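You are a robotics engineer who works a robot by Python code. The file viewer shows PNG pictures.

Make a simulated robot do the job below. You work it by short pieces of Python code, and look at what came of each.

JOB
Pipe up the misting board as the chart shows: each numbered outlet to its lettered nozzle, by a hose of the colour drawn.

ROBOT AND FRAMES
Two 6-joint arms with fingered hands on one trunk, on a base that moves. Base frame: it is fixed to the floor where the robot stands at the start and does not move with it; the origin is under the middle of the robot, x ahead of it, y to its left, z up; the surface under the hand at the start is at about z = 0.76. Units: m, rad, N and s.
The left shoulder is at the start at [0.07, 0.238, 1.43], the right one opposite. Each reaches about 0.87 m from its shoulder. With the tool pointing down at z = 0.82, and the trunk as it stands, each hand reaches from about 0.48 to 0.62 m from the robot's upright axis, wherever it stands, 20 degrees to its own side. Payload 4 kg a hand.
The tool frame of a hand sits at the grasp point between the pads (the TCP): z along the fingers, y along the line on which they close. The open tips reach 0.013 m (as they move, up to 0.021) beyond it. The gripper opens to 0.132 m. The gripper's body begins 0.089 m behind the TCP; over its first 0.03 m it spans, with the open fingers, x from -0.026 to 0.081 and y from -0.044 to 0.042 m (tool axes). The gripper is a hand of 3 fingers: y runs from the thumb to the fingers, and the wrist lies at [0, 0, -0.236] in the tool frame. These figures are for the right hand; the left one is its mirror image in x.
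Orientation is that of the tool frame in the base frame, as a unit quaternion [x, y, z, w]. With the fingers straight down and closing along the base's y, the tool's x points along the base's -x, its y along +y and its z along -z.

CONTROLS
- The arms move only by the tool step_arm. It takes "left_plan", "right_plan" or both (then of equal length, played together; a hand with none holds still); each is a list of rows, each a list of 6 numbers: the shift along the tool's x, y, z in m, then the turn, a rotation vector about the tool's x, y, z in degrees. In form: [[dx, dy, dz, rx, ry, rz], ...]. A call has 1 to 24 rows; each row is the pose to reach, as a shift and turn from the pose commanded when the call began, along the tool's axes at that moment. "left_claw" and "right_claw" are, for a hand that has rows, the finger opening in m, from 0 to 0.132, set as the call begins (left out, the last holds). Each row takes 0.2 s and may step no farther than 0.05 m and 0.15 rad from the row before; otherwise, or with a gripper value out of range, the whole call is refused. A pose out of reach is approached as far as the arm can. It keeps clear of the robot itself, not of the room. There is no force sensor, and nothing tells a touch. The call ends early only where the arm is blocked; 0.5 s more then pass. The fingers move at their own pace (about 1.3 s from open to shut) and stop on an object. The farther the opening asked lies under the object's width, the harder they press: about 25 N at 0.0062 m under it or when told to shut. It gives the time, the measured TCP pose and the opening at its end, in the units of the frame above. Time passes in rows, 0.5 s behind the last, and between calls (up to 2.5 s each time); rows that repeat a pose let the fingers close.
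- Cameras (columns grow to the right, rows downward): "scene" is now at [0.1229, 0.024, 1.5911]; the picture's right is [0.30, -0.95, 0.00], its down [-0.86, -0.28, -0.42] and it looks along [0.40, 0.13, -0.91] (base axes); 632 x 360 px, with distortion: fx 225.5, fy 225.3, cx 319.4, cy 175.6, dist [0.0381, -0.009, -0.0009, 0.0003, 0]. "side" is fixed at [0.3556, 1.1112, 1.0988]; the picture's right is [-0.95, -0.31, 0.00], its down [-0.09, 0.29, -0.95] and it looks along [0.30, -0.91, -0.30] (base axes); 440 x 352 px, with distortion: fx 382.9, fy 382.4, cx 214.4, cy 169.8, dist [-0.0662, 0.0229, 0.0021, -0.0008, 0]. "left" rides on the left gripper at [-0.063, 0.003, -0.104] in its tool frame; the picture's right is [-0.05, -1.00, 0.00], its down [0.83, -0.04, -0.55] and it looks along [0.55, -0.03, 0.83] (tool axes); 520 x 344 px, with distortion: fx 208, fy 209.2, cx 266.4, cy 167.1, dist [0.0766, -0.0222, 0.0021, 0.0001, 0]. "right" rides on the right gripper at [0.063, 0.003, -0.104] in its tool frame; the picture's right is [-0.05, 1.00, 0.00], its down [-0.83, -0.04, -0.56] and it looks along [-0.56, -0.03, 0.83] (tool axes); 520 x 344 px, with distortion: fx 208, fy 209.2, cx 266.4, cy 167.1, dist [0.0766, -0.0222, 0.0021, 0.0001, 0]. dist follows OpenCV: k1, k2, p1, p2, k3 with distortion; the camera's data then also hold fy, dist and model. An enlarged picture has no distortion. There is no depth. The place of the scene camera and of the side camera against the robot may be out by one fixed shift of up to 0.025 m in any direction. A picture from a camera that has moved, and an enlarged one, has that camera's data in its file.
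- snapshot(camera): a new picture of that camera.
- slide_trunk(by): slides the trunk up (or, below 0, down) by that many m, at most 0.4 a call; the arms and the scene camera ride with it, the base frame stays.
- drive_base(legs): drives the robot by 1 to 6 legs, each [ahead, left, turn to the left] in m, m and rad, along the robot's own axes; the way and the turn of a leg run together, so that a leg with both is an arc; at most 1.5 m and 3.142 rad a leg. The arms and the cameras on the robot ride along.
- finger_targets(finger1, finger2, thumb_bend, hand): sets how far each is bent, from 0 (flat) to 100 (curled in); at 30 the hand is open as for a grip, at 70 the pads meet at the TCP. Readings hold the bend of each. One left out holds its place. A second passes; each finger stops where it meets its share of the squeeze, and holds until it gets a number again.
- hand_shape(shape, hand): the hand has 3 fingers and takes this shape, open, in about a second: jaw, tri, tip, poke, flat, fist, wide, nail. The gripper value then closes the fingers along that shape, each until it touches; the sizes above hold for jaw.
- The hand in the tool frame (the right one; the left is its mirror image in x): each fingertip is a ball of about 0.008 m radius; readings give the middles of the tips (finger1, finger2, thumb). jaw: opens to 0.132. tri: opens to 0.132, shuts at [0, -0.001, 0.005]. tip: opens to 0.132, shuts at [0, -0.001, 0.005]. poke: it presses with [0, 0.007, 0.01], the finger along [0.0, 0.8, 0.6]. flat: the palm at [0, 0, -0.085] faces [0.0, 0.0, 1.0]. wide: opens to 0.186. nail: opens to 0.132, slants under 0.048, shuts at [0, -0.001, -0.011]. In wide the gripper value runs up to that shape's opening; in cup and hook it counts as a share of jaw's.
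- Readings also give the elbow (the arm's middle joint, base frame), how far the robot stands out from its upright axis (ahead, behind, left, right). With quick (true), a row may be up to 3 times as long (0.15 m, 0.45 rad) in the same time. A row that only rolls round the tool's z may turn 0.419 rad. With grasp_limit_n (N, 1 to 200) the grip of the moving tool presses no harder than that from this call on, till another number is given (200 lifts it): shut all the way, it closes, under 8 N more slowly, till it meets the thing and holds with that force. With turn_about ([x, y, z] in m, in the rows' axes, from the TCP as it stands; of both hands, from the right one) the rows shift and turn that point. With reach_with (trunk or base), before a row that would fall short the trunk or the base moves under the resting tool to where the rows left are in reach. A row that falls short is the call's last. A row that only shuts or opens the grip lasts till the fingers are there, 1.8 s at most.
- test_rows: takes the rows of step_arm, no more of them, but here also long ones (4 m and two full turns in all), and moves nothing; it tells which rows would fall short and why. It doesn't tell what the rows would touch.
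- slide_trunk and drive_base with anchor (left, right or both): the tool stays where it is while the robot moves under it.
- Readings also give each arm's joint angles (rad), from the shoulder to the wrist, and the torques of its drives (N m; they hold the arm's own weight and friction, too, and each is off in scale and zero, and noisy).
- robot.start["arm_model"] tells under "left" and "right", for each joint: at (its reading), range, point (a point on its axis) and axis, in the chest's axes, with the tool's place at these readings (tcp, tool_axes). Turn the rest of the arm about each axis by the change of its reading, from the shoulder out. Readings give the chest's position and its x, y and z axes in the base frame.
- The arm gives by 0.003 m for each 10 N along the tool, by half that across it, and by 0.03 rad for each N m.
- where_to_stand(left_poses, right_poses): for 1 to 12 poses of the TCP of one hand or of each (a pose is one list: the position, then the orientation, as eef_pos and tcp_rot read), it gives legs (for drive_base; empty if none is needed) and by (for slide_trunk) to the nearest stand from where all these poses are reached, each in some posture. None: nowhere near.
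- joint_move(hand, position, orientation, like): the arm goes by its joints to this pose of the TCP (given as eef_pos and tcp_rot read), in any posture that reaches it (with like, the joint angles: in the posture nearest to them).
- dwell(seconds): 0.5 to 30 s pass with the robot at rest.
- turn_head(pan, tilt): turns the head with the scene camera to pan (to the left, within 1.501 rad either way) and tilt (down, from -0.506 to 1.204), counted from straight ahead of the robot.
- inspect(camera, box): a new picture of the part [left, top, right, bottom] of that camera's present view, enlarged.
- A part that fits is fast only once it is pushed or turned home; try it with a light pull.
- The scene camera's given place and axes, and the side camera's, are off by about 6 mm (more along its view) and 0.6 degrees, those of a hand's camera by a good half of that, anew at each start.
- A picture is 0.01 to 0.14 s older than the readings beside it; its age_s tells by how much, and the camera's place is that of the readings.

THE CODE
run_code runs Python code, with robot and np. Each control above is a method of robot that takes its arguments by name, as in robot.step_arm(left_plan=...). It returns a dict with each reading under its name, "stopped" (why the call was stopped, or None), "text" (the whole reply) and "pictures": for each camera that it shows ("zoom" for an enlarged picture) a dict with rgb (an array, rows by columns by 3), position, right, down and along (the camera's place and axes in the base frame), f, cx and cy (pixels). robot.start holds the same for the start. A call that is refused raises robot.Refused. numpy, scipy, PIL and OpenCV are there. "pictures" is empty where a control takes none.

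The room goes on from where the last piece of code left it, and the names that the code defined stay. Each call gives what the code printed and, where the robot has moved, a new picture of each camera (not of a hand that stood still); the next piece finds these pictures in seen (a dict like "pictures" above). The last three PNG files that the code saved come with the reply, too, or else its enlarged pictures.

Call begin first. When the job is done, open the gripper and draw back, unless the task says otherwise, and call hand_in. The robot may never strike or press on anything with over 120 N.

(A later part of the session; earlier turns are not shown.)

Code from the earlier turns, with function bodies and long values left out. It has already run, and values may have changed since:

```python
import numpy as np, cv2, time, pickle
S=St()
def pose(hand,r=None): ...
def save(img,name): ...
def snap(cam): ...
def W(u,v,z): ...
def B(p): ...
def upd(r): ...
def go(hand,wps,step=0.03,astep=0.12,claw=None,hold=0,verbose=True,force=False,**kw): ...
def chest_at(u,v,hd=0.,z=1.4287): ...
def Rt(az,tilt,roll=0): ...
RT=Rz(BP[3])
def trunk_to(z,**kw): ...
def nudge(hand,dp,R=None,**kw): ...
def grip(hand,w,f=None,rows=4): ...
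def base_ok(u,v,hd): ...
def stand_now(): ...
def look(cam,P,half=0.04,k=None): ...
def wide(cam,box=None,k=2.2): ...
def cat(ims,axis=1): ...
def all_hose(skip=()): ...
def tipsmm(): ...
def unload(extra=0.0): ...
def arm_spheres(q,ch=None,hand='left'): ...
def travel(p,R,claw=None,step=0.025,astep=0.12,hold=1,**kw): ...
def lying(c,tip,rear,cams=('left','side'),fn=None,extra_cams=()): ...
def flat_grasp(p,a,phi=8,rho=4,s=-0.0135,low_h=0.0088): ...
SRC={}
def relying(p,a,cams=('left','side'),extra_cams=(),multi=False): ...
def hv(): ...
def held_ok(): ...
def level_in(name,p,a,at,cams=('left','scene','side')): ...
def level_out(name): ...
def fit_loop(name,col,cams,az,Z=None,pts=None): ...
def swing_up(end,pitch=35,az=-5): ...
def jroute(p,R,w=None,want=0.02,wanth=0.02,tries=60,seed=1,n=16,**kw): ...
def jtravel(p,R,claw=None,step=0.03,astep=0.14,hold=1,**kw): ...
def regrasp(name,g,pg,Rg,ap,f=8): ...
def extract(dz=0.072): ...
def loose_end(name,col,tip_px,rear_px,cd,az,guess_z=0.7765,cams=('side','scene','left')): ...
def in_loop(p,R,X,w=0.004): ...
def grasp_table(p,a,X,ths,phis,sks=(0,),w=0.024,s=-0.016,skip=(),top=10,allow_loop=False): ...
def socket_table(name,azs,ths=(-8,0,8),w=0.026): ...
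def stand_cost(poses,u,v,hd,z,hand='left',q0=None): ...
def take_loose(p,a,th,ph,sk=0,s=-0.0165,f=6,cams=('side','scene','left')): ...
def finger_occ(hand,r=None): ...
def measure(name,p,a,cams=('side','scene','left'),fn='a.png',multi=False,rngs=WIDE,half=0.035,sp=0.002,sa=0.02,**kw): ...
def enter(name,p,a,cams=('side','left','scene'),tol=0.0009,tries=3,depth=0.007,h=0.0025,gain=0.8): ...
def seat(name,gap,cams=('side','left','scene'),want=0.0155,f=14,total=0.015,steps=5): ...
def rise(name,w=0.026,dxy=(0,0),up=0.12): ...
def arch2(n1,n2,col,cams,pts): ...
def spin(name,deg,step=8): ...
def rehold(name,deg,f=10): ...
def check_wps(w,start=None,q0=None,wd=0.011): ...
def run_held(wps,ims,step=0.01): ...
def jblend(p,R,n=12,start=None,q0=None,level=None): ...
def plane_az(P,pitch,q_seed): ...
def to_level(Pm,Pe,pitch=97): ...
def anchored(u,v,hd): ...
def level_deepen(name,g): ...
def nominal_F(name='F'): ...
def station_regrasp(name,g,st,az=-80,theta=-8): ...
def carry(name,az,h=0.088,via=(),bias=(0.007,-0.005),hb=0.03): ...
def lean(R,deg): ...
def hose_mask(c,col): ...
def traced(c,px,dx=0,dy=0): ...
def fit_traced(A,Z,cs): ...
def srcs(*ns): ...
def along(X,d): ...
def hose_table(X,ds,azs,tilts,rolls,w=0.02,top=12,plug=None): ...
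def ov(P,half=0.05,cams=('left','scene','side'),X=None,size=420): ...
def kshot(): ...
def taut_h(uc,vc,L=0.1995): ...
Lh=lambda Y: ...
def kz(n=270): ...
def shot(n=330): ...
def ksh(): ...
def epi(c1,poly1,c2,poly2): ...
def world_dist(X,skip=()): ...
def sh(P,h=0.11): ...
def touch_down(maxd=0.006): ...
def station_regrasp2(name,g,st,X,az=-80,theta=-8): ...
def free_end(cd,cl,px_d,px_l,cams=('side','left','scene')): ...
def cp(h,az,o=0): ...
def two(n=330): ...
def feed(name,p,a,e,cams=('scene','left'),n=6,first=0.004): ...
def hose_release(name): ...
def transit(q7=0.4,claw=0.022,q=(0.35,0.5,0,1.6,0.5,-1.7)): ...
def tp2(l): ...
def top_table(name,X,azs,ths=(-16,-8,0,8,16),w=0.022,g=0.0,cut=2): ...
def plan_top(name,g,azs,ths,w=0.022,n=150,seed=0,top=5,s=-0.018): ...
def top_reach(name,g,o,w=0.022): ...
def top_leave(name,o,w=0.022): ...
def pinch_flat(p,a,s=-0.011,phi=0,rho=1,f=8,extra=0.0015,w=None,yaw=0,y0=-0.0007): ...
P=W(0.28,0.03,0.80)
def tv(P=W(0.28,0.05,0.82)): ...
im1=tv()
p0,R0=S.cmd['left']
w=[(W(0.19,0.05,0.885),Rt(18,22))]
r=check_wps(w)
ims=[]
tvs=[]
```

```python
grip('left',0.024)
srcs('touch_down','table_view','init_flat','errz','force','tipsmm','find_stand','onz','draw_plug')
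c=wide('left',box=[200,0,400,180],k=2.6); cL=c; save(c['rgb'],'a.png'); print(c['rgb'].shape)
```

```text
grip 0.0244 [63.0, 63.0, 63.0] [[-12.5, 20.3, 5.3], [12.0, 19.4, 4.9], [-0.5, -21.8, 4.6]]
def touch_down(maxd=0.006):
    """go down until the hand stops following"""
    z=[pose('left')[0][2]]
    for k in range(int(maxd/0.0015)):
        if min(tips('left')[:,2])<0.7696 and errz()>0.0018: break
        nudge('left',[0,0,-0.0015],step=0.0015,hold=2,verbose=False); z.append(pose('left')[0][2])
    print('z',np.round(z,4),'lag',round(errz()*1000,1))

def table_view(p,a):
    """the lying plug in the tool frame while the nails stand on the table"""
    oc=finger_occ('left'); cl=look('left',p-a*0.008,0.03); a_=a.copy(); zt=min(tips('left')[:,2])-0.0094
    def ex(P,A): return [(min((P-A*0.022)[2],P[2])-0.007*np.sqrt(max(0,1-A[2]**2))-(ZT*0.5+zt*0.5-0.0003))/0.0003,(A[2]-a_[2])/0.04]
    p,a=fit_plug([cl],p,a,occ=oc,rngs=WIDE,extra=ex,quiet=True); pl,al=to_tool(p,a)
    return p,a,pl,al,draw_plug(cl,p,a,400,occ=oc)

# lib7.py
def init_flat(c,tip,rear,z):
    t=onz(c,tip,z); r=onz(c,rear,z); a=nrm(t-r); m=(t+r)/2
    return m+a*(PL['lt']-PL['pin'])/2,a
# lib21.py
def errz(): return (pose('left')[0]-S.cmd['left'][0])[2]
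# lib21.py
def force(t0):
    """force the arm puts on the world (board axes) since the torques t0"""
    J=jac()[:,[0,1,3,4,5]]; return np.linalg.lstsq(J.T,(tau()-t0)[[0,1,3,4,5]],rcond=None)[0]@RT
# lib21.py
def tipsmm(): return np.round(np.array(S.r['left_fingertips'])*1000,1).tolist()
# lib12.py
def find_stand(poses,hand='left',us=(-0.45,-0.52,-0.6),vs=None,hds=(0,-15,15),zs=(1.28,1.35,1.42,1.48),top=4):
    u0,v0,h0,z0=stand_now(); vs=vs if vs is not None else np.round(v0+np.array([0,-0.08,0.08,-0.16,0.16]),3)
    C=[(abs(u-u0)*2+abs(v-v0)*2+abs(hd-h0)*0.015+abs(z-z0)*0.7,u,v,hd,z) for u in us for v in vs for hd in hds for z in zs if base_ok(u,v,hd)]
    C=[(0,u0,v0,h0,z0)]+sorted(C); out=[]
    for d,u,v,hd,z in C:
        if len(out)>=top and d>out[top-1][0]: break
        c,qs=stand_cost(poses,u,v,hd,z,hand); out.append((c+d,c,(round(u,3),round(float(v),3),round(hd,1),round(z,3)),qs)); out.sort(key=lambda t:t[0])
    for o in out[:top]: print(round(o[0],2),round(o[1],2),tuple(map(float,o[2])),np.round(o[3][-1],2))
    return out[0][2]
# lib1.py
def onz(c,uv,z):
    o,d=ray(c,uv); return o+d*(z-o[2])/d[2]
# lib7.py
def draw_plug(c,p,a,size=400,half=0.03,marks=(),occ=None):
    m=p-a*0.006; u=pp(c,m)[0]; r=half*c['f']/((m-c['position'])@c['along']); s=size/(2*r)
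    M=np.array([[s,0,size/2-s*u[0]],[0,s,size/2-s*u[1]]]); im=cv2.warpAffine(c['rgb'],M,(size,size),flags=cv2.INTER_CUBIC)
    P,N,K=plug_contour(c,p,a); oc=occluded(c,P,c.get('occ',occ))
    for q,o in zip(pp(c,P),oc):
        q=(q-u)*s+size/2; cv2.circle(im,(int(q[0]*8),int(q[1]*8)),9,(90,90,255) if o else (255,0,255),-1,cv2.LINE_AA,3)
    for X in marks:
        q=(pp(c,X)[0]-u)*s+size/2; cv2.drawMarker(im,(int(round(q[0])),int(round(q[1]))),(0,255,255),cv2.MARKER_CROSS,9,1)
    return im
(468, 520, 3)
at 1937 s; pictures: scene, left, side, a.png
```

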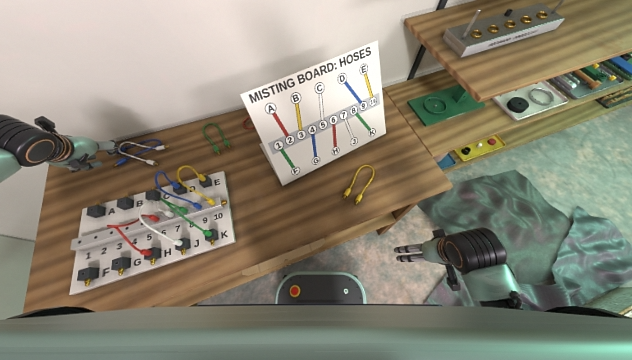

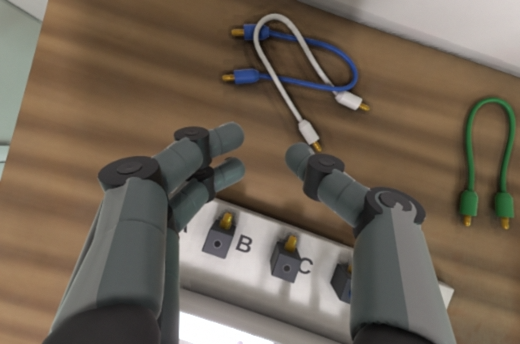

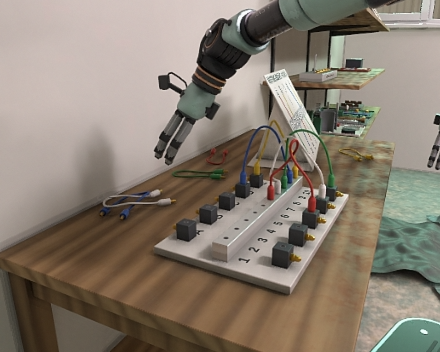

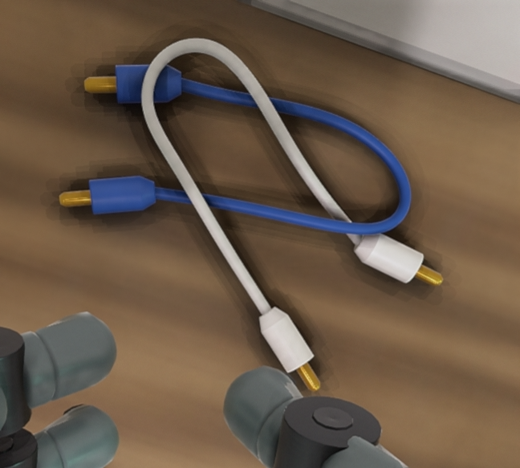

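```python
p,a,im=lying(cL,(317,389),(267,311)); print(B(p),a@RT,S.inl); save(im,'a.png')
for phi in (0,4,8):
    pg,Rg,d=flat_grasp(p,a,phi=phi,rho=1,s=-0.011)
    print(phi,B(pg),round(d*1000,1),np.round(Rg.T@RT,2)[0],[ (z,round(stand_cost([(pg,Rg)],*stand_now()[:3],z)[0],1)) for z in (1.18,1.2,1.22,1.24,1.27)])
pg,Rg,d=flat_grasp(p,a,phi=0,rho=1,s=-0.011)
hp=all_hose()
for u in (-0.45,-0.48):
  for v in (-0.33,-0.28,-0.2,-0.12):
    for hd in (0,-10,-20.8,-30):
      if not base_ok(u,v,hd): continue
      for z in (1.2,1.22,1.24,1.26):
        c,qs=stand_cost([(pg,Rg)],u,v,hd,z); 
        if c<3:
            A=arm_spheres(qs[0],chest_at(u,v,hd,z)); hc=(np.linalg.norm(A[:,None,:3]-hp[None],axis=2)-A[:,3:4]).min()
            print(u,v,hd,z,round(c,2),round(hc*1000),np.round(qs[0],2))
```

```text
score 6.84 plug B [0.212  0.0213 0.7673] axis [-0.613 -0.789 -0.038] inl [(63, 65), (51, 70)] shift [[-0.2, -0.4]]
[0.212  0.0213 0.7673] [-0.6131 -0.789  -0.0383] [(63, 65), (51, 70)]
0 [0.2188 0.0299 0.774 ] 1.3 [-0.61 -0.79  0.  ] [(1.18, 0.0), (1.2, 0.0), (1.22, 0.0), (1.24, 0.0), (1.27, 0.0)]
4 [0.219  0.0302 0.7749] 2.1 [-0.61 -0.79  0.07] [(1.18, 0.0), (1.2, 0.0), (1.22, 0.0), (1.24, 0.0), (1.27, np.float64(0.5))]
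8 [0.2193 0.0304 0.7757] 3.0 [-0.61 -0.78  0.14] [(1.18, 0.0), (1.2, 0.0), (1.22, np.float64(0.0)), (1.24, np.float64(0.7)), (1.27, np.float64(3.2))]
-0.45 -0.33 0 1.2 1.1 92 [ 1.17  0.19  0.    0.19  0.06 -1.37  2.29]
-0.45 -0.33 0 1.22 2.35 96 [ 1.13  0.19  0.    0.19  0.07 -1.33  2.29]
-0.45 -0.28 0 1.2 0.07 66 [ 1.02  0.12  0.    0.48  0.05 -1.52  2.38]
-0.45 -0.28 0 1.22 0.72 99 [ 1.1   0.11  0.    0.26  0.04 -1.38  2.37]
-0.45 -0.28 0 1.24 2.24 107 [ 1.11  0.11  0.    0.19  0.04 -1.29  2.37]
-0.45 -0.2 0 1.2 0.39 59 [ 0.99 -0.02  0.    0.55 -0.02 -1.56  2.49]
-0.45 -0.2 0 1.22 0.63 84 [ 1.02 -0.01  0.    0.42 -0.02 -1.46  2.5 ]
-0.45 -0.2 0 1.24 1.85 119 [ 1.11 -0.01  0.    0.19 -0.02 -1.3   2.5 ]
-0.45 -0.12 0 1.2 1.39 83 [ 1.05 -0.14  0.    0.42 -0.08 -1.49  2.61]
-0.45 -0.12 0 1.22 2.44 121 [ 1.14 -0.14  0.    0.19 -0.07 -1.34  2.62]
-0.48 -0.33 -10 1.2 0.18 67 [ 1.    0.39  0.    0.44  0.2  -1.49  2.3 ]
-0.48 -0.33 -10 1.22 1.17 96 [ 1.11  0.38  0.    0.19  0.16 -1.34  2.27]
-0.48 -0.33 -10 1.24 2.56 99 [ 1.07  0.38  0.    0.19  0.17 -1.29  2.27]
-0.48 -0.33 -20.8 1.2 0.0 34 [ 0.65  0.68  0.    0.85  0.52 -1.63  2.42]
-0.48 -0.33 -20.8 1.22 0.0 47 [ 0.66  0.66  0.    0.79  0.5  -1.58  2.4 ]
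-0.48 -0.33 -20.8 1.24 0.0 62 [ 0.67  0.64  0.    0.71  0.48 -1.51  2.37]
-0.48 -0.33 -20.8 1.26 0.0 80 [ 0.71  0.62  0.    0.6   0.45 -1.44  2.34]
-0.48 -0.33 -30 1.2 0.0 48 [ 0.31  0.97  0.    1.01  0.9  -1.56  2.55]
-0.48 -0.33 -30 1.22 0.0 58 [ 0.32  0.93  0.    0.96  0.86 -1.52  2.52]
-0.48 -0.33 -30 1.24 0.0 69 [ 0.34  0.9   0.    0.89  0.82 -1.48  2.49]
-0.48 -0.33 -30 1.26 0.0 80 [ 0.37  0.86  0.    0.81  0.78 -1.44  2.45]
-0.48 -0.28 -10 1.2 0.0 52 [ 0.93  0.32  0.    0.61  0.18 -1.57  2.39]
-0.48 -0.28 -10 1.22 0.01 72 [ 0.95  0.31  0.    0.5   0.17 -1.49  2.38]
-0.48 -0.28 -10 1.24 0.66 100 [ 1.04  0.3   0.    0.28  0.14 -1.35  2.36]
-0.48 -0.28 -10 1.26 2.31 109 [ 1.05  0.3   0.    0.19  0.14 -1.26  2.35]
-0.48 -0.28 -20.8 1.2 0.0 20 [ 0.63  0.61  0.    0.96  0.47 -1.68  2.51]
-0.48 -0.28 -20.8 1.22 0.0 36 [ 0.63  0.59  0.    0.9   0.46 -1.63  2.49]
-0.48 -0.28 -20.8 1.24 0.0 51 [ 0.64  0.57  0.    0.83  0.44 -1.57  2.47]
-0.48 -0.28 -20.8 1.26 0.0 69 [ 0.66  0.55  0.    0.74  0.42 -1.5   2.45]
-0.48 -0.28 -30 1.2 0.0 43 [ 0.32  0.9   0.    1.12  0.83 -1.61  2.65]
-0.48 -0.28 -30 1.22 0.0 51 [ 0.33  0.87  0.    1.07  0.8  -1.57  2.63]
-0.48 -0.28 -30 1.24 0.0 60 [ 0.34  0.83  0.    1.01  0.76 -1.53  2.6 ]
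-0.48 -0.28 -30 1.26 0.0 70 [ 0.36  0.8   0.    0.94  0.73 -1.49  2.57]
-0.48 -0.2 -10 1.2 0.0 43 [ 0.9   0.19  0.    0.69  0.11 -1.62  2.51]
-0.48 -0.2 -10 1.22 0.0 62 [ 0.92  0.18  0.    0.6   0.1  -1.54  2.5 ]
-0.48 -0.2 -10 1.24 0.07 86 [ 0.95  0.18  0.    0.48  0.09 -1.45  2.5 ]
-0.48 -0.2 -10 1.26 1.12 121 [ 1.07  0.17  0.    0.19  0.08 -1.27  2.48]
-0.48 -0.2 -20.8 1.2 0.0 16 [ 0.64  0.46  0.    1.03  0.36 -1.74  2.61]
-0.48 -0.2 -20.8 1.22 0.0 30 [ 0.64  0.45  0.    0.98  0.35 -1.68  2.6 ]
-0.48 -0.2 -20.8 1.24 0.0 44 [ 0.64  0.43  0.    0.92  0.33 -1.62  2.59]
-0.48 -0.2 -20.8 1.26 0.0 59 [ 0.65  0.42  0.    0.84  0.32 -1.56  2.57]
-0.48 -0.2 -30 1.2 0.0 41 [ 0.39  0.74  0.    1.21  0.68 -1.71  2.76]
-0.48 -0.2 -30 1.22 0.0 47 [ 0.39  0.72  0.    1.16  0.65 -1.66  2.74]
-0.48 -0.2 -30 1.24 0.0 55 [ 0.39  0.69  0.    1.11  0.62 -1.62  2.72]
-0.48 -0.2 -30 1.26 0.0 64 [ 0.4   0.67  0.    1.05  0.6  -1.57  2.69]
-0.48 -0.12 -10 1.2 0.0 58 [ 0.94  0.05  0.    0.64  0.02 -1.6   2.61]
-0.48 -0.12 -10 1.22 0.0 78 [ 0.96  0.05  0.    0.53  0.02 -1.51  2.61]
-0.48 -0.12 -10 1.24 0.41 106 [ 1.02  0.05  0.    0.37  0.02 -1.4   2.61]
-0.48 -0.12 -10 1.26 1.96 133 [ 1.07  0.05  0.    0.19  0.02 -1.27  2.61]
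-0.48 -0.12 -20.8 1.2 0.0 28 [ 0.7   0.3   0.    1.03  0.23 -1.76  2.69]
-0.48 -0.12 -20.8 1.22 0.0 40 [ 0.69  0.29  0.    0.97  0.22 -1.7   2.68]
-0.48 -0.12 -20.8 1.24 0.0 52 [ 0.69  0.28  0.    0.91  0.21 -1.64  2.67]
-0.48 -0.12 -20.8 1.26 0.0 67 [ 0.7   0.27  0.    0.83  0.2  -1.57  2.66]
-0.48 -0.12 -30 1.2 0.12 45 [ 0.49  0.56  0.    1.23  0.49 -1.78  2.82]
-0.48 -0.12 -30 1.22 0.03 51 [ 0.48  0.54  0.    1.18  0.48 -1.73  2.8 ]
-0.48 -0.12 -30 1.24 0.0 57 [ 0.48  0.53  0.    1.13  0.46 -1.68  2.79]
-0.48 -0.12 -30 1.26 0.0 66 [ 0.48  0.51  0.    1.07  0.44 -1.62  2.77]
at 1937 s; pictures: a.png
```

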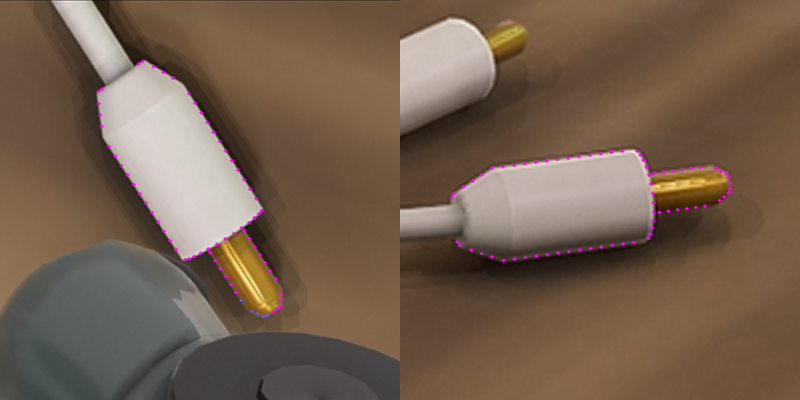

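```python
trunk_to(1.255)
pg,Rg,d=flat_grasp(p,a,phi=0,rho=1,s=-0.011)
travel(pg+[0,0,.025],Rg,claw=.022)
p,a,im=relying(p,a); print(B(p),a@RT); save(cat([im,ov(p,0.06,cams=('side','scene'),size=400)]),'a.png')
```

```text
chest z 1.2543
route try 0 clear 24.9 hoses 55.6 qc 0.00 [ 0.68  0.61  0.    0.76  0.45 -1.56  2.41]
left B [0.2181 0.0293 0.7987] err mm [-0.7 -0.6 -0.3] deg [ 0.11  0.03 -0.04] w 0.0206 q [ 0.66  0.62  0.    0.79  0.46 -1.57  2.42]
plug B [0.2121 0.0223 0.7676] axis [-0.612 -0.79  -0.036] inl [(58, 68), (66, 70)] shift [[-0.8, -0.3]]
[0.2121 0.0223 0.7676] [-0.6115 -0.7904 -0.0358]
at 1941 s; pictures: scene, right, left, side, a.png
```

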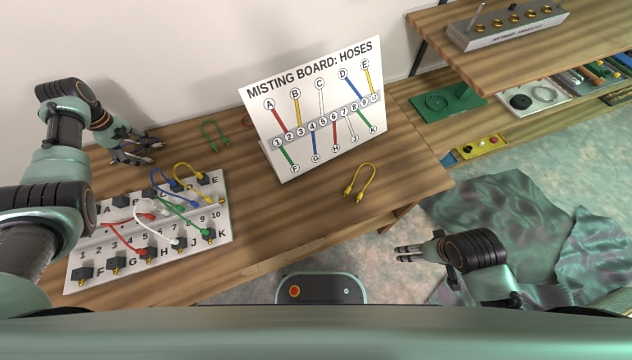

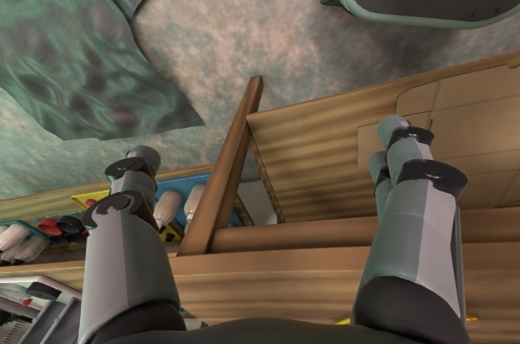

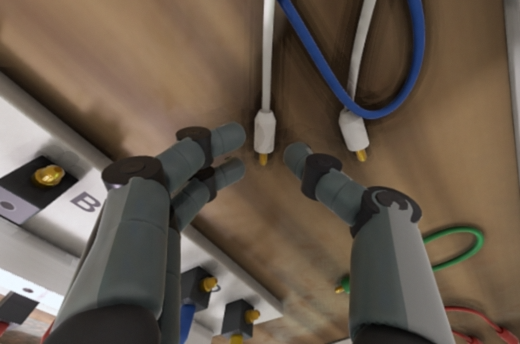

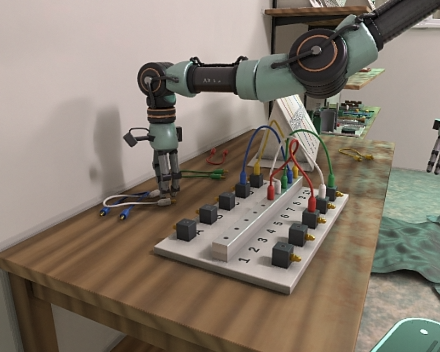

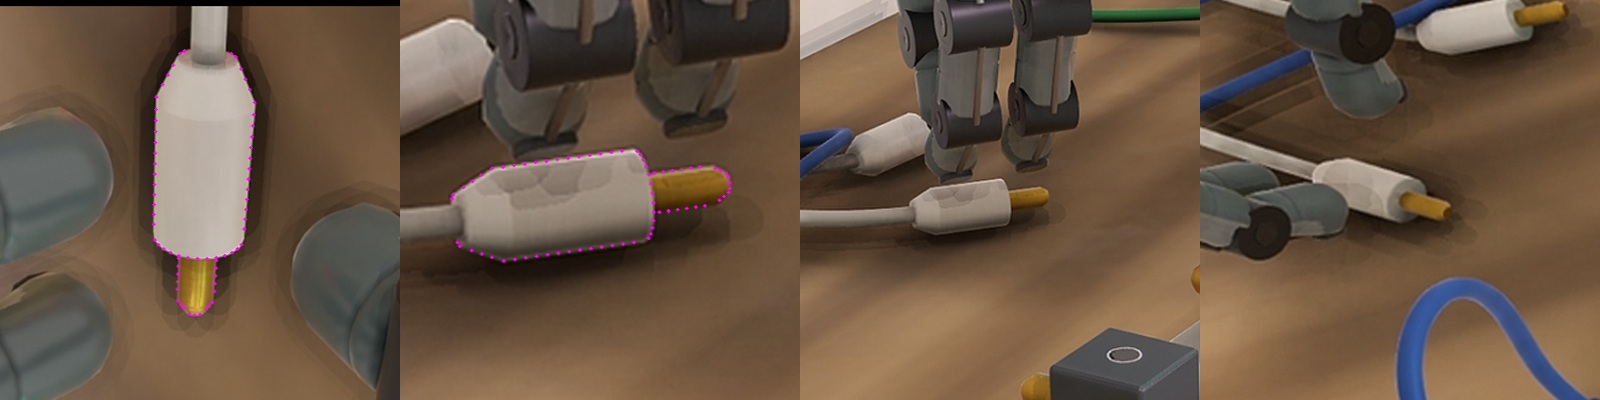

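```python
p,a,ims=pinch_flat(p,a,phi=0,f=4.5); unload(); 
nudge('left',[0,0,0.010],step=0.003,hold=1,verbose=False)
hs=[]
for k in range(4):
    print(S.r['t'],S.r['left_width'],tipsmm()); hs.append(hv()); upd(robot.dwell(seconds=3))
print(S.r['t'],S.r['left_width'],tipsmm()); hs.append(hv())
save(cat(hs),'a.png'); save(cat(ims+[ov(p,0.03,cams=('side',),size=400)]),'b.png')
```

```text
tips z [0.7685 0.7697 0.7697] lag 1.9 grip point in tool [ 0.8 -0.1  6.9] a [ 1.   -0.01  0.03] [(54, 68)]
tips z [0.7691 0.7704 0.7703] lag 2.5 grip point in tool [ 0.5 -0.6  7.2] a [ 1.   -0.    0.03] [(55, 68)]
z [0.7746] lag 2.5
grip 0.0092 [68.0, 67.0, 66.0] [[-11.7, 12.0, 5.7], [11.5, 13.2, 4.7], [-0.7, -15.1, 4.1]]
held: grip point [ 0.7 -1.5  7.7] a [1.   0.04 0.  ] tips z [0.7692 0.7701 0.7704] [(36, 53)]
1950.5 0.0091 [[-11.7, 12.0, 5.7], [11.5, 13.2, 4.7], [0.1, -14.5, 3.7]]
1953.5 0.0091 [[-11.7, 12.0, 5.7], [11.5, 13.2, 4.7], [0.1, -14.5, 3.7]]
1956.5 0.0076 [[-12.0, 11.1, 4.6], [11.9, 11.8, 5.4], [0.5, -14.5, 5.1]]
1959.5 0.0071 [[-12.0, 11.1, 4.6], [11.9, 13.6, 5.5], [0.4, -14.4, 5.8]]
1962.5 0.0081 [[-11.9, 12.0, 5.2], [11.9, 13.6, 5.5], [0.2, -13.9, 4.1]]
at 1963 s; pictures: scene, left, side, a.png, b.png
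```

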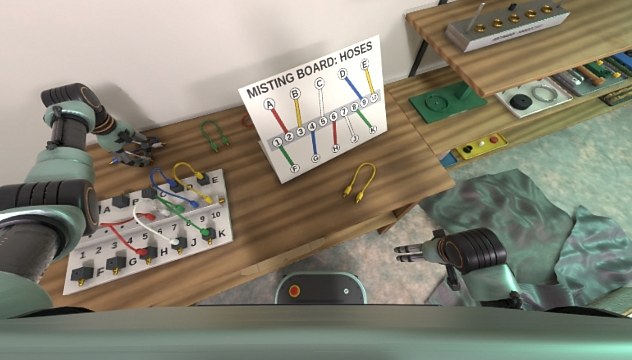

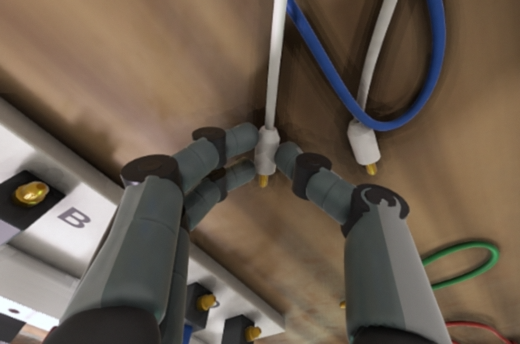

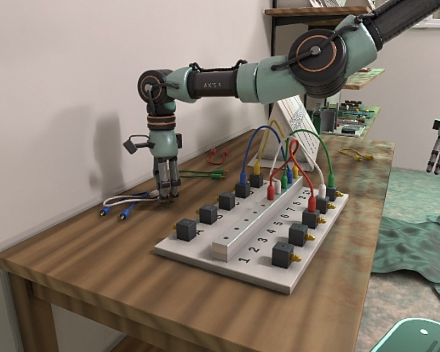

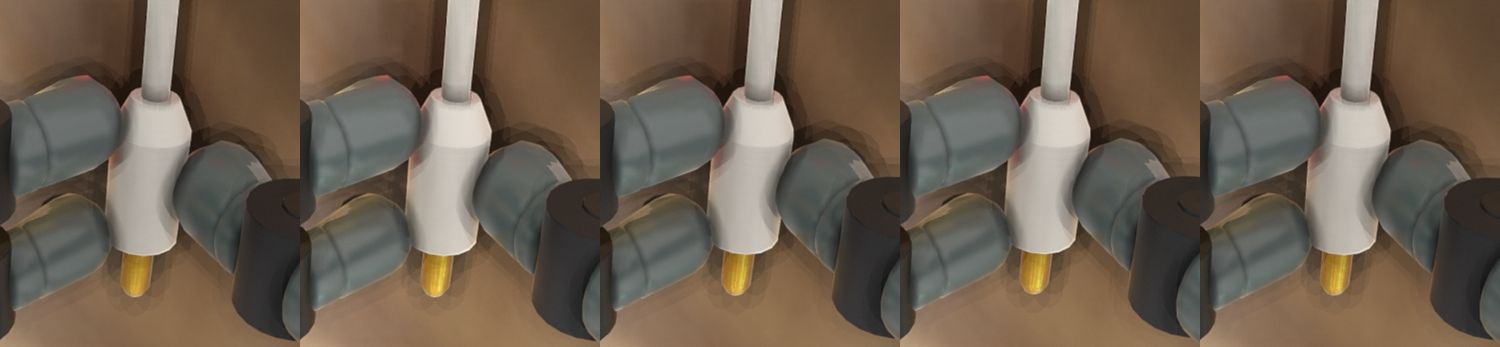

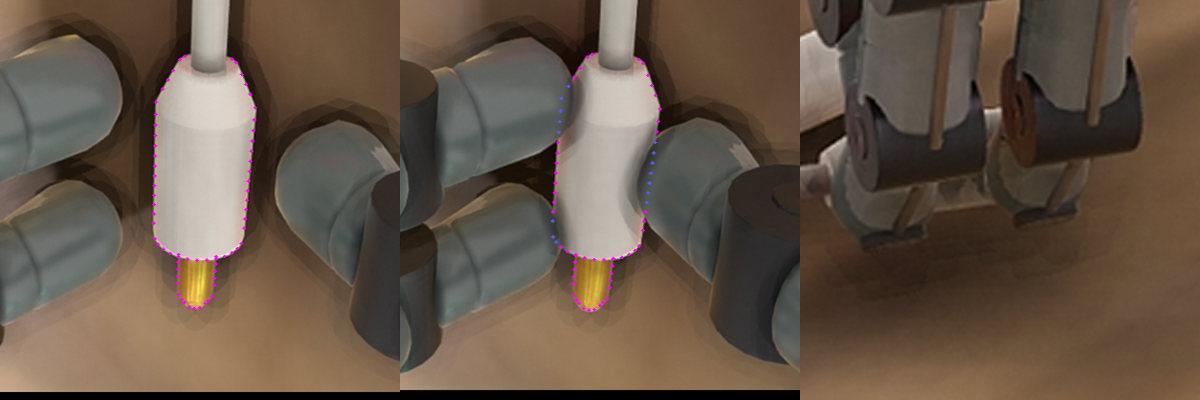

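```python
hs=[hv()]
for f in (6,8):
    grip('left',0,f=f,rows=5); hs.append(hv()); upd(robot.dwell(seconds=4)); hs.append(hv()); print(S.r['left_width'],tipsmm())
save(cat(hs),'a.png')
```

```text
grip 0.0081 [68.0, 67.0, 67.0] [[-11.9, 12.0, 5.2], [12.0, 12.6, 5.2], [0.2, -13.9, 4.1]]
0.0081 [[-11.9, 12.0, 5.2], [12.0, 12.6, 5.2], [0.2, -13.9, 4.1]]
grip 0.0079 [68.0, 68.0, 67.0] [[-12.6, 11.2, 6.9], [12.0, 12.6, 5.2], [0.2, -13.9, 4.1]]
0.0078 [[-12.6, 11.2, 6.9], [12.0, 12.6, 5.2], [0.2, -13.9, 4.1]]
at 1973 s; pictures: scene, side, a.png
```

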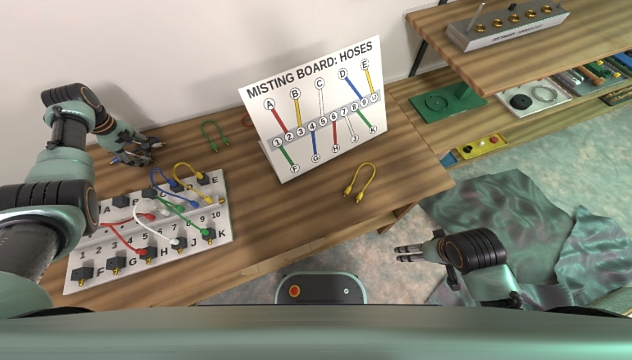

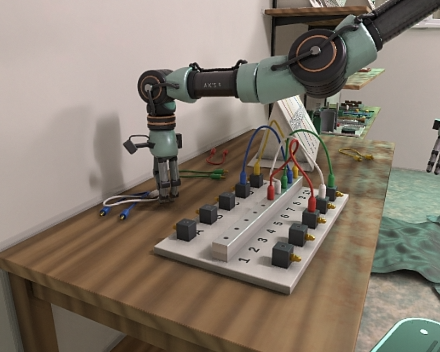

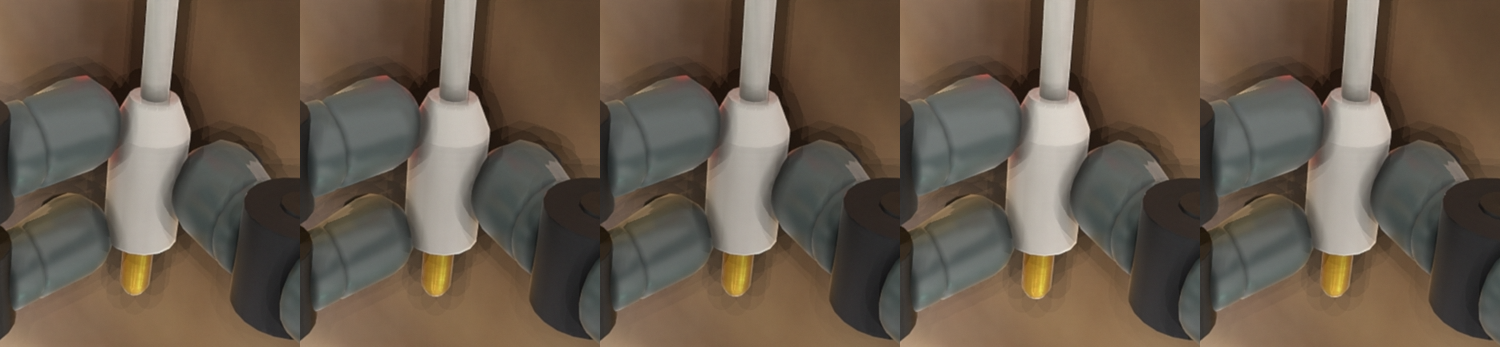

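```python
nudge('left',[0,0,-0.0095],step=0.003,hold=2,verbose=False); grip('left',0.021,rows=5)
nudge('left',[0,0,0.012],step=0.004,hold=1,verbose=False)
p,a,im=relying(p,a,cams=('left',)); print(B(p),a@RT)
p,a,ims=pinch_flat(p,a,phi=0,f=8,s=-0.0105); unload(); h0=hv()
nudge('left',[0,0,0.010],step=0.003,hold=1,verbose=False); print(S.r['left_width'],tipsmm())
save(cat(ims+[h0,hv()]),'a.png')
```

```text
grip 0.0211 [64.0, 64.0, 63.0] [[-11.7, 18.3, 5.1], [12.0, 19.4, 5.2], [0.2, -19.6, 4.6]]
plug B [0.211  0.0215 0.7678] axis [-0.636 -0.771 -0.04 ] inl [(56, 68)] shift []
[0.211  0.0215 0.7678] [-0.6355 -0.771  -0.0404]
tips z [0.7708 0.7706 0.7706] lag 1.9 grip point in tool [-0.3  0.9  7.3] a [1.   0.   0.03] [(57, 68)]
z [0.7755 0.7753 0.7757 0.7754 0.7754] lag 7.8
grip 0.0115 [68.0, 68.0, 66.0] [[-12.3, 11.6, 4.2], [11.7, 12.6, 4.9], [0.6, -14.6, 4.0]]
held: grip point [-0.2 -2.1  7.1] a [ 1.    0.03 -0.02] tips z [0.7698 0.7689 0.7697] [(37, 55)]
0.0098 [[-12.3, 11.6, 4.2], [11.7, 12.6, 4.9], [0.0, -13.5, 4.4]]
at 1988 s; pictures: scene, side, a.png
```

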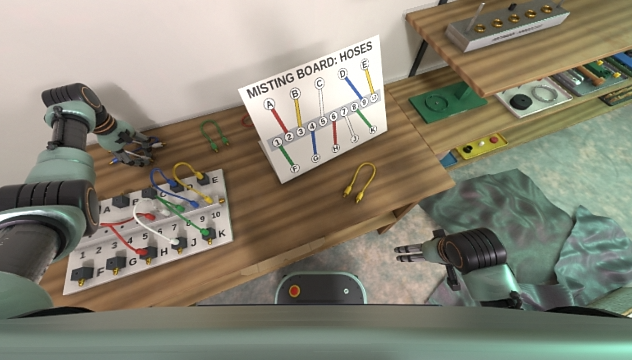

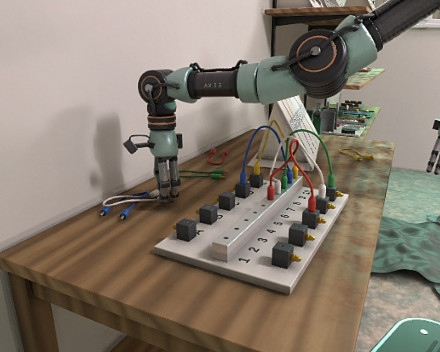

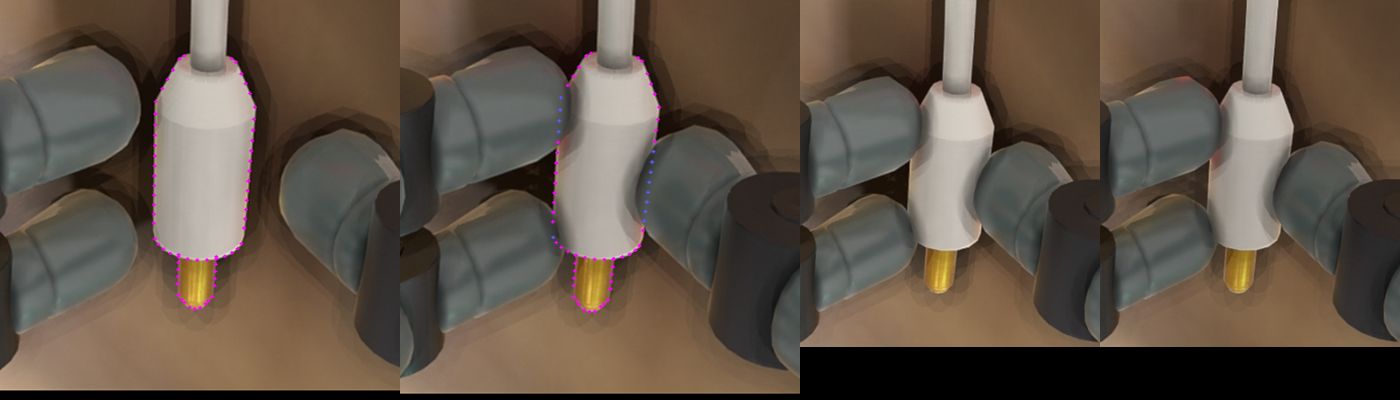

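```python
p0,R0=S.cmd['left']; ims=[hv()]; tvs=[]
def held_ok(): return 0.006<S.r['left_width']<0.014
for w in [[(W(0.205,0.045,0.825),R0)],[(W(0.195,0.085,0.865),R0)]]:
    r=check_wps(w)
    if r['qc']<50 and r['c']>0.005: run_held(w,ims,step=0.008); tvs.append(tv(W(0.26,0.08,0.82)))
save(cat(tvs,0),'a.png'); save(cat(ims),'b.png')
```

```text
clear 19.8 hoses 74.9 qc 0.0 [ 0.59  0.69  0.    0.93  0.54 -1.65  2.43]
[[-12.3, 11.6, 4.2], [11.7, 12.6, 4.9], [0.0, -13.5, 4.4]] 0.0098
clear 60.7 hoses 83.4 qc 0.0 [ 0.56  0.81  0.    1.    0.65 -1.72  2.41]
[[-12.7, 11.1, 3.3], [11.7, 12.6, 4.9], [-0.2, -15.0, 4.1]] 0.0104
at 1994 s; pictures: scene, left, side, a.png, b.png
```

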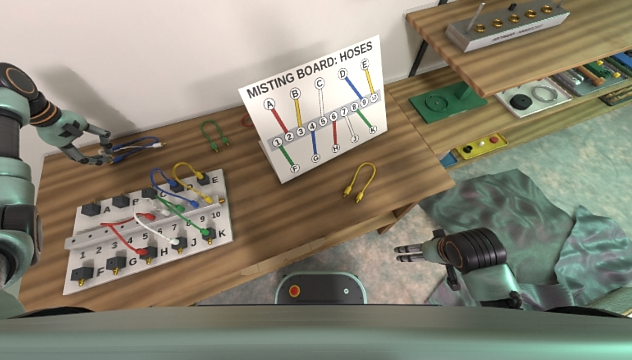

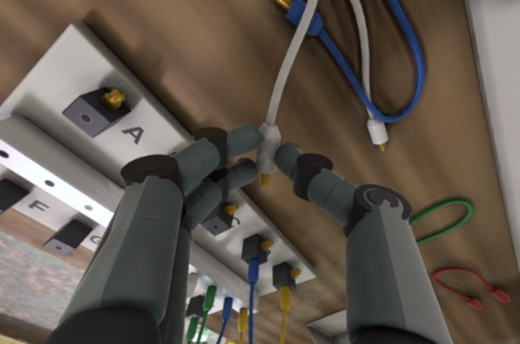

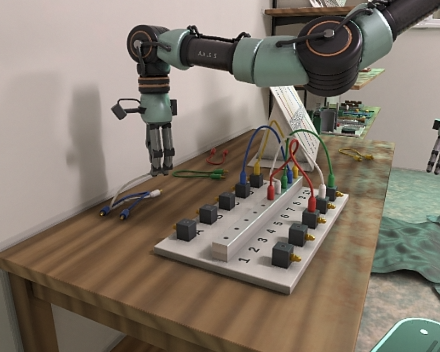

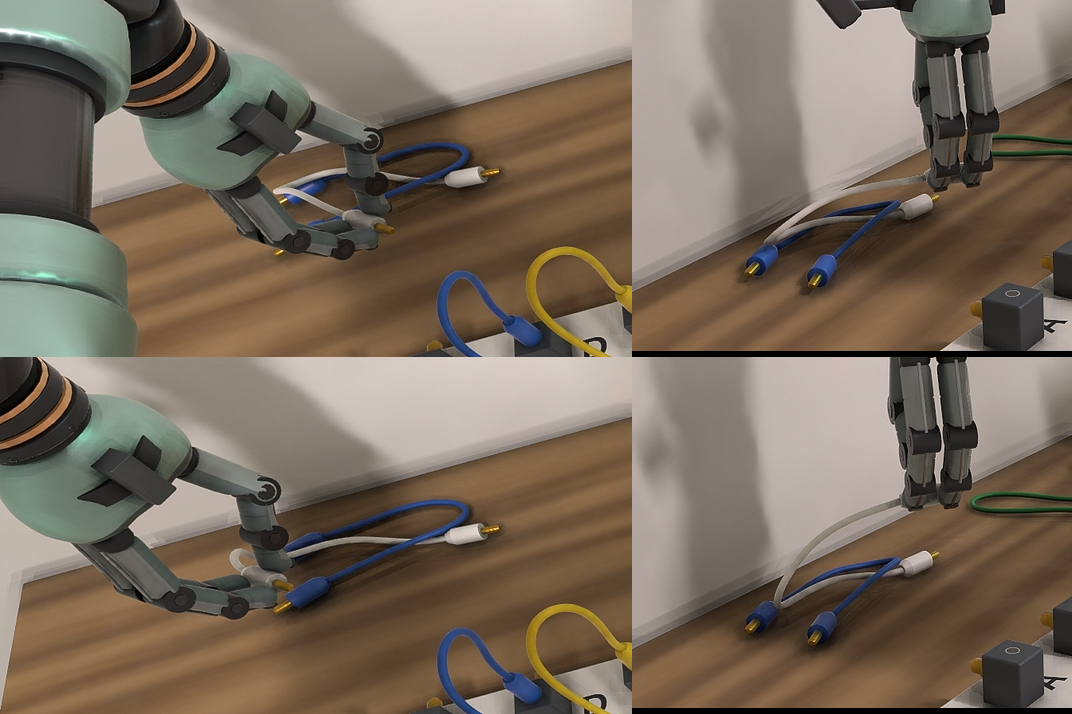

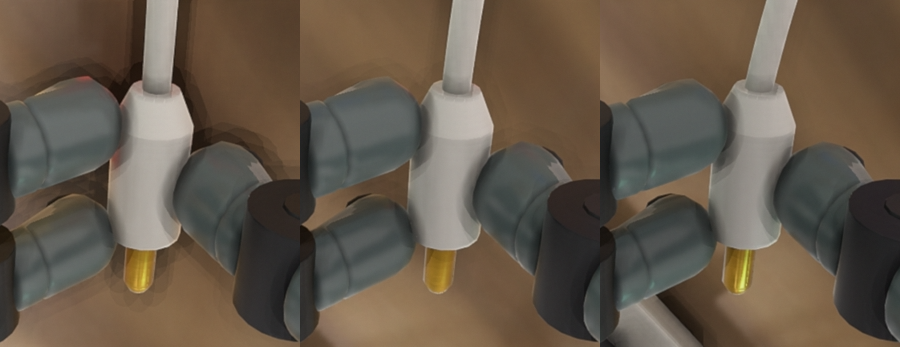

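```python
ims=[hv()]
for w in [(W(0.205,0.045,0.825),R0),(p0,R0)]:
    go('left',w,step=0.01,hold=0,verbose=False); ims.append(hv())
nudge('left',[0,0,-0.0095],step=0.003,hold=2,verbose=False); grip('left',0.021,rows=5)
nudge('left',[0,0,0.012],step=0.004,hold=1,verbose=False)
p,a,im=relying(p,a,cams=('left',)); print(B(p),a@RT)
save(cat(ims+[im]),'a.png')
```

```text
grip 0.0207 [64.0, 64.0, 63.0] [[-12.2, 18.0, 4.5], [12.5, 17.8, 5.1], [-0.1, -21.1, 4.8]]
plug B [0.2151 0.0162 0.7671] axis [-0.677 -0.735  0.027] inl [(3, 68)] shift []
[0.2151 0.0162 0.7671] [-0.6773 -0.7352  0.0271]
at 2005 s; pictures: scene, left, side, a.png
```

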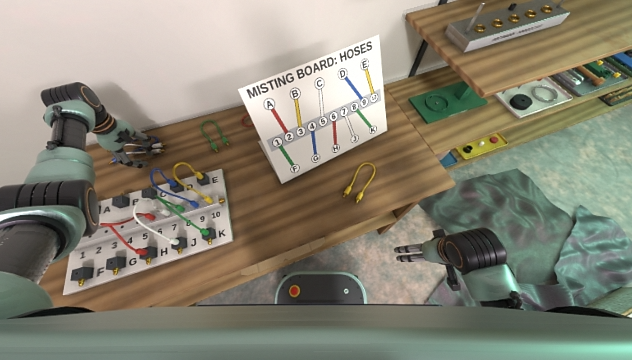

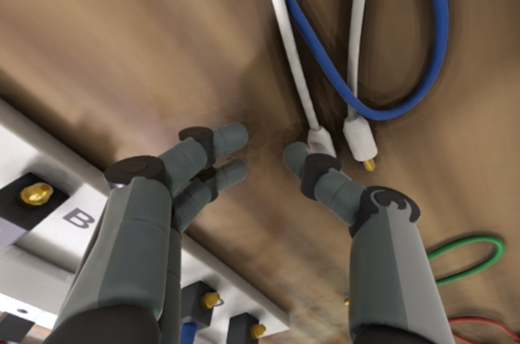

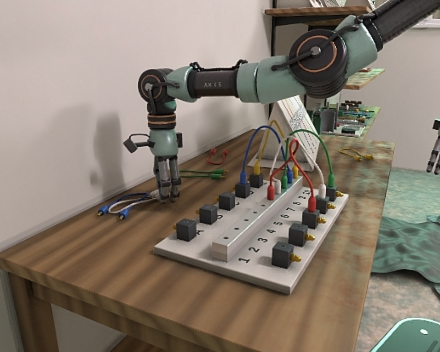

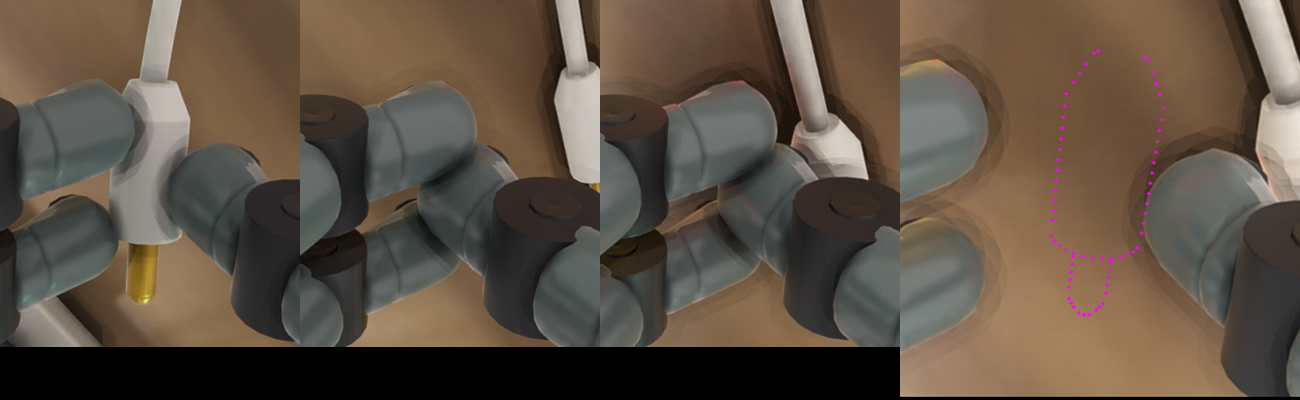

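```python
nudge('left',[0,0,0.03],step=0.008,hold=1,verbose=False)
import re
print(type(SRC), len(SRC))
for k,v in (SRC.items() if isinstance(SRC,dict) else enumerate(SRC)):
    s=str(v)
    if re.search('nail|hand_shape|finger_targets',s): print('-----',k); print('\n'.join(l for l in s.split('\n') if re.search('nail|hand_shape|finger_targets',l))[:900])
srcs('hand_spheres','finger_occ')
```

```text
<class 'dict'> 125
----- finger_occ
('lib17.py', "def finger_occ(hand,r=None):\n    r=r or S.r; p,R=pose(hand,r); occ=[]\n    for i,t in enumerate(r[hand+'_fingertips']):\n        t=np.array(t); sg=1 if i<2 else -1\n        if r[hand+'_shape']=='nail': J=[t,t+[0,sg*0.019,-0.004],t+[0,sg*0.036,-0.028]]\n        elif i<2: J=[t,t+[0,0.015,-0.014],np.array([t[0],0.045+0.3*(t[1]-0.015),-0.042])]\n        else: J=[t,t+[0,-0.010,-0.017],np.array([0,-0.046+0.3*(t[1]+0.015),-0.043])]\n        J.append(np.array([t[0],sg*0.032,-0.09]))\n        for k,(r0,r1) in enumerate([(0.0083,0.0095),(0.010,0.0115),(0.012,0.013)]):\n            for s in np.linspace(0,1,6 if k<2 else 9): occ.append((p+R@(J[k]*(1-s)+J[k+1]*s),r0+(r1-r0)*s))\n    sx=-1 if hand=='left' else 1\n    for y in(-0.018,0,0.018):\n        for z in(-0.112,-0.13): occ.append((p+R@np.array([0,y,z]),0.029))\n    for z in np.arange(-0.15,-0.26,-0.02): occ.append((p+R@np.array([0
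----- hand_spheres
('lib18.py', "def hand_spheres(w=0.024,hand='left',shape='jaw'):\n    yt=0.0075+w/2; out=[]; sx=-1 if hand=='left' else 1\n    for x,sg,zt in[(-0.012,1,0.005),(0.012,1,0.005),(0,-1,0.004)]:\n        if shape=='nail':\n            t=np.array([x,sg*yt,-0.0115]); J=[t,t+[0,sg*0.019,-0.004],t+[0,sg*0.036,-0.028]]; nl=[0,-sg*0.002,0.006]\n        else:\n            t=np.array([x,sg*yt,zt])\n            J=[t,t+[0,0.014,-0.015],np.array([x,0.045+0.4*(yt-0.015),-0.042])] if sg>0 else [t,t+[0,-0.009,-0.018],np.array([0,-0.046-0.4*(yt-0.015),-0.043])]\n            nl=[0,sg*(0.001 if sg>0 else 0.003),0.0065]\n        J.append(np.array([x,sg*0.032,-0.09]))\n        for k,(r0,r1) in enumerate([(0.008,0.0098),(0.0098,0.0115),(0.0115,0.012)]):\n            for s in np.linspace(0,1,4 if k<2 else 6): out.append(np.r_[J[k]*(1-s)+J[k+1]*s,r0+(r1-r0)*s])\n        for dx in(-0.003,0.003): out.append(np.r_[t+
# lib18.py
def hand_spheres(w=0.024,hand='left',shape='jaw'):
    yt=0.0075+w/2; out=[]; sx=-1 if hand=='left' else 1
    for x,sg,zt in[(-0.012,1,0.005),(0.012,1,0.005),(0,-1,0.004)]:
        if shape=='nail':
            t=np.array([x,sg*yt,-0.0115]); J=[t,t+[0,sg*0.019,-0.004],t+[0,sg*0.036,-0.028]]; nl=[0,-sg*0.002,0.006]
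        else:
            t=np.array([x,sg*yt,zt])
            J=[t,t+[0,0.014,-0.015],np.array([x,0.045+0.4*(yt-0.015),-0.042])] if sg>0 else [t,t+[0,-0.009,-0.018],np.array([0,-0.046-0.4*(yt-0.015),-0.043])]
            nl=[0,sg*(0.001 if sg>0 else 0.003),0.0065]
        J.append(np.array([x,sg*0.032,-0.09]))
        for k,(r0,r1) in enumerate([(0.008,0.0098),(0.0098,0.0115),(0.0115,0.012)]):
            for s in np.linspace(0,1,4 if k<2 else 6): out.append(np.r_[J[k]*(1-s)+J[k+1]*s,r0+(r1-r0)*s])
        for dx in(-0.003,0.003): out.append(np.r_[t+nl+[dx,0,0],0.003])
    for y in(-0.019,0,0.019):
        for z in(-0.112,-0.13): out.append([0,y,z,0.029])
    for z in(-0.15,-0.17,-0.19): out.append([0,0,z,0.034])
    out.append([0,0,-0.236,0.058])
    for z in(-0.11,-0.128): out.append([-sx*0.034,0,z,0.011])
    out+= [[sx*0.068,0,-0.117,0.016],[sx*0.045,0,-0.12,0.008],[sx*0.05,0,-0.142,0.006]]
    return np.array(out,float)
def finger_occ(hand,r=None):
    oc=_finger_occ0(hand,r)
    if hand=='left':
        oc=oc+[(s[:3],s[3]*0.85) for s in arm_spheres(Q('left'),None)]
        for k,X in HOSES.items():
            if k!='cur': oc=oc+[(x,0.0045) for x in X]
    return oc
at 2006 s; pictures: scene, left, side
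```

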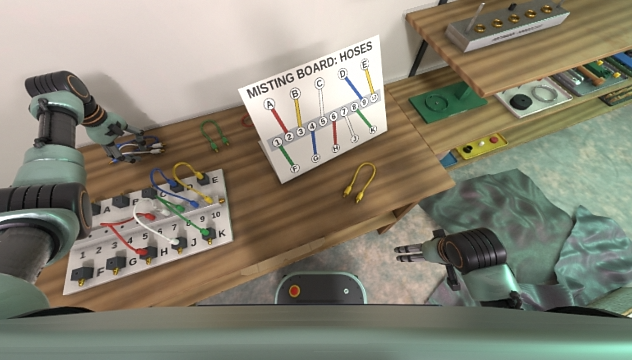

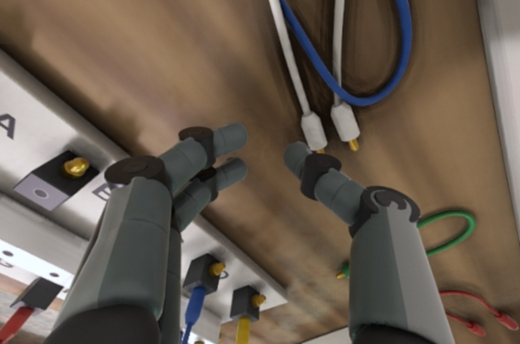

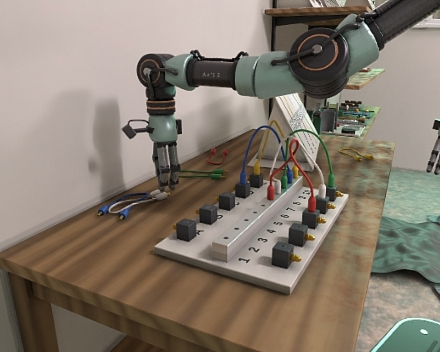

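```python
nudge('left',RT@np.array([0.02,-0.005,0.0]),step=0.01,hold=2,verbose=False)
cL=wide('left',box=[200,0,460,200],k=2.4); save(cL['rgb'],'a.png'); print(cL['rgb'].shape,B(pose('left')[0]))
P=W(0.26,0.03,0.77); save(cat([look('scene',P,0.08)['rgb'],look('side',P,0.08)['rgb']]),'b.png')
```

```text
(483, 622, 3) [0.2382 0.0246 0.8167]
at 2007 s; pictures: scene, left, side, a.png, b.png
```

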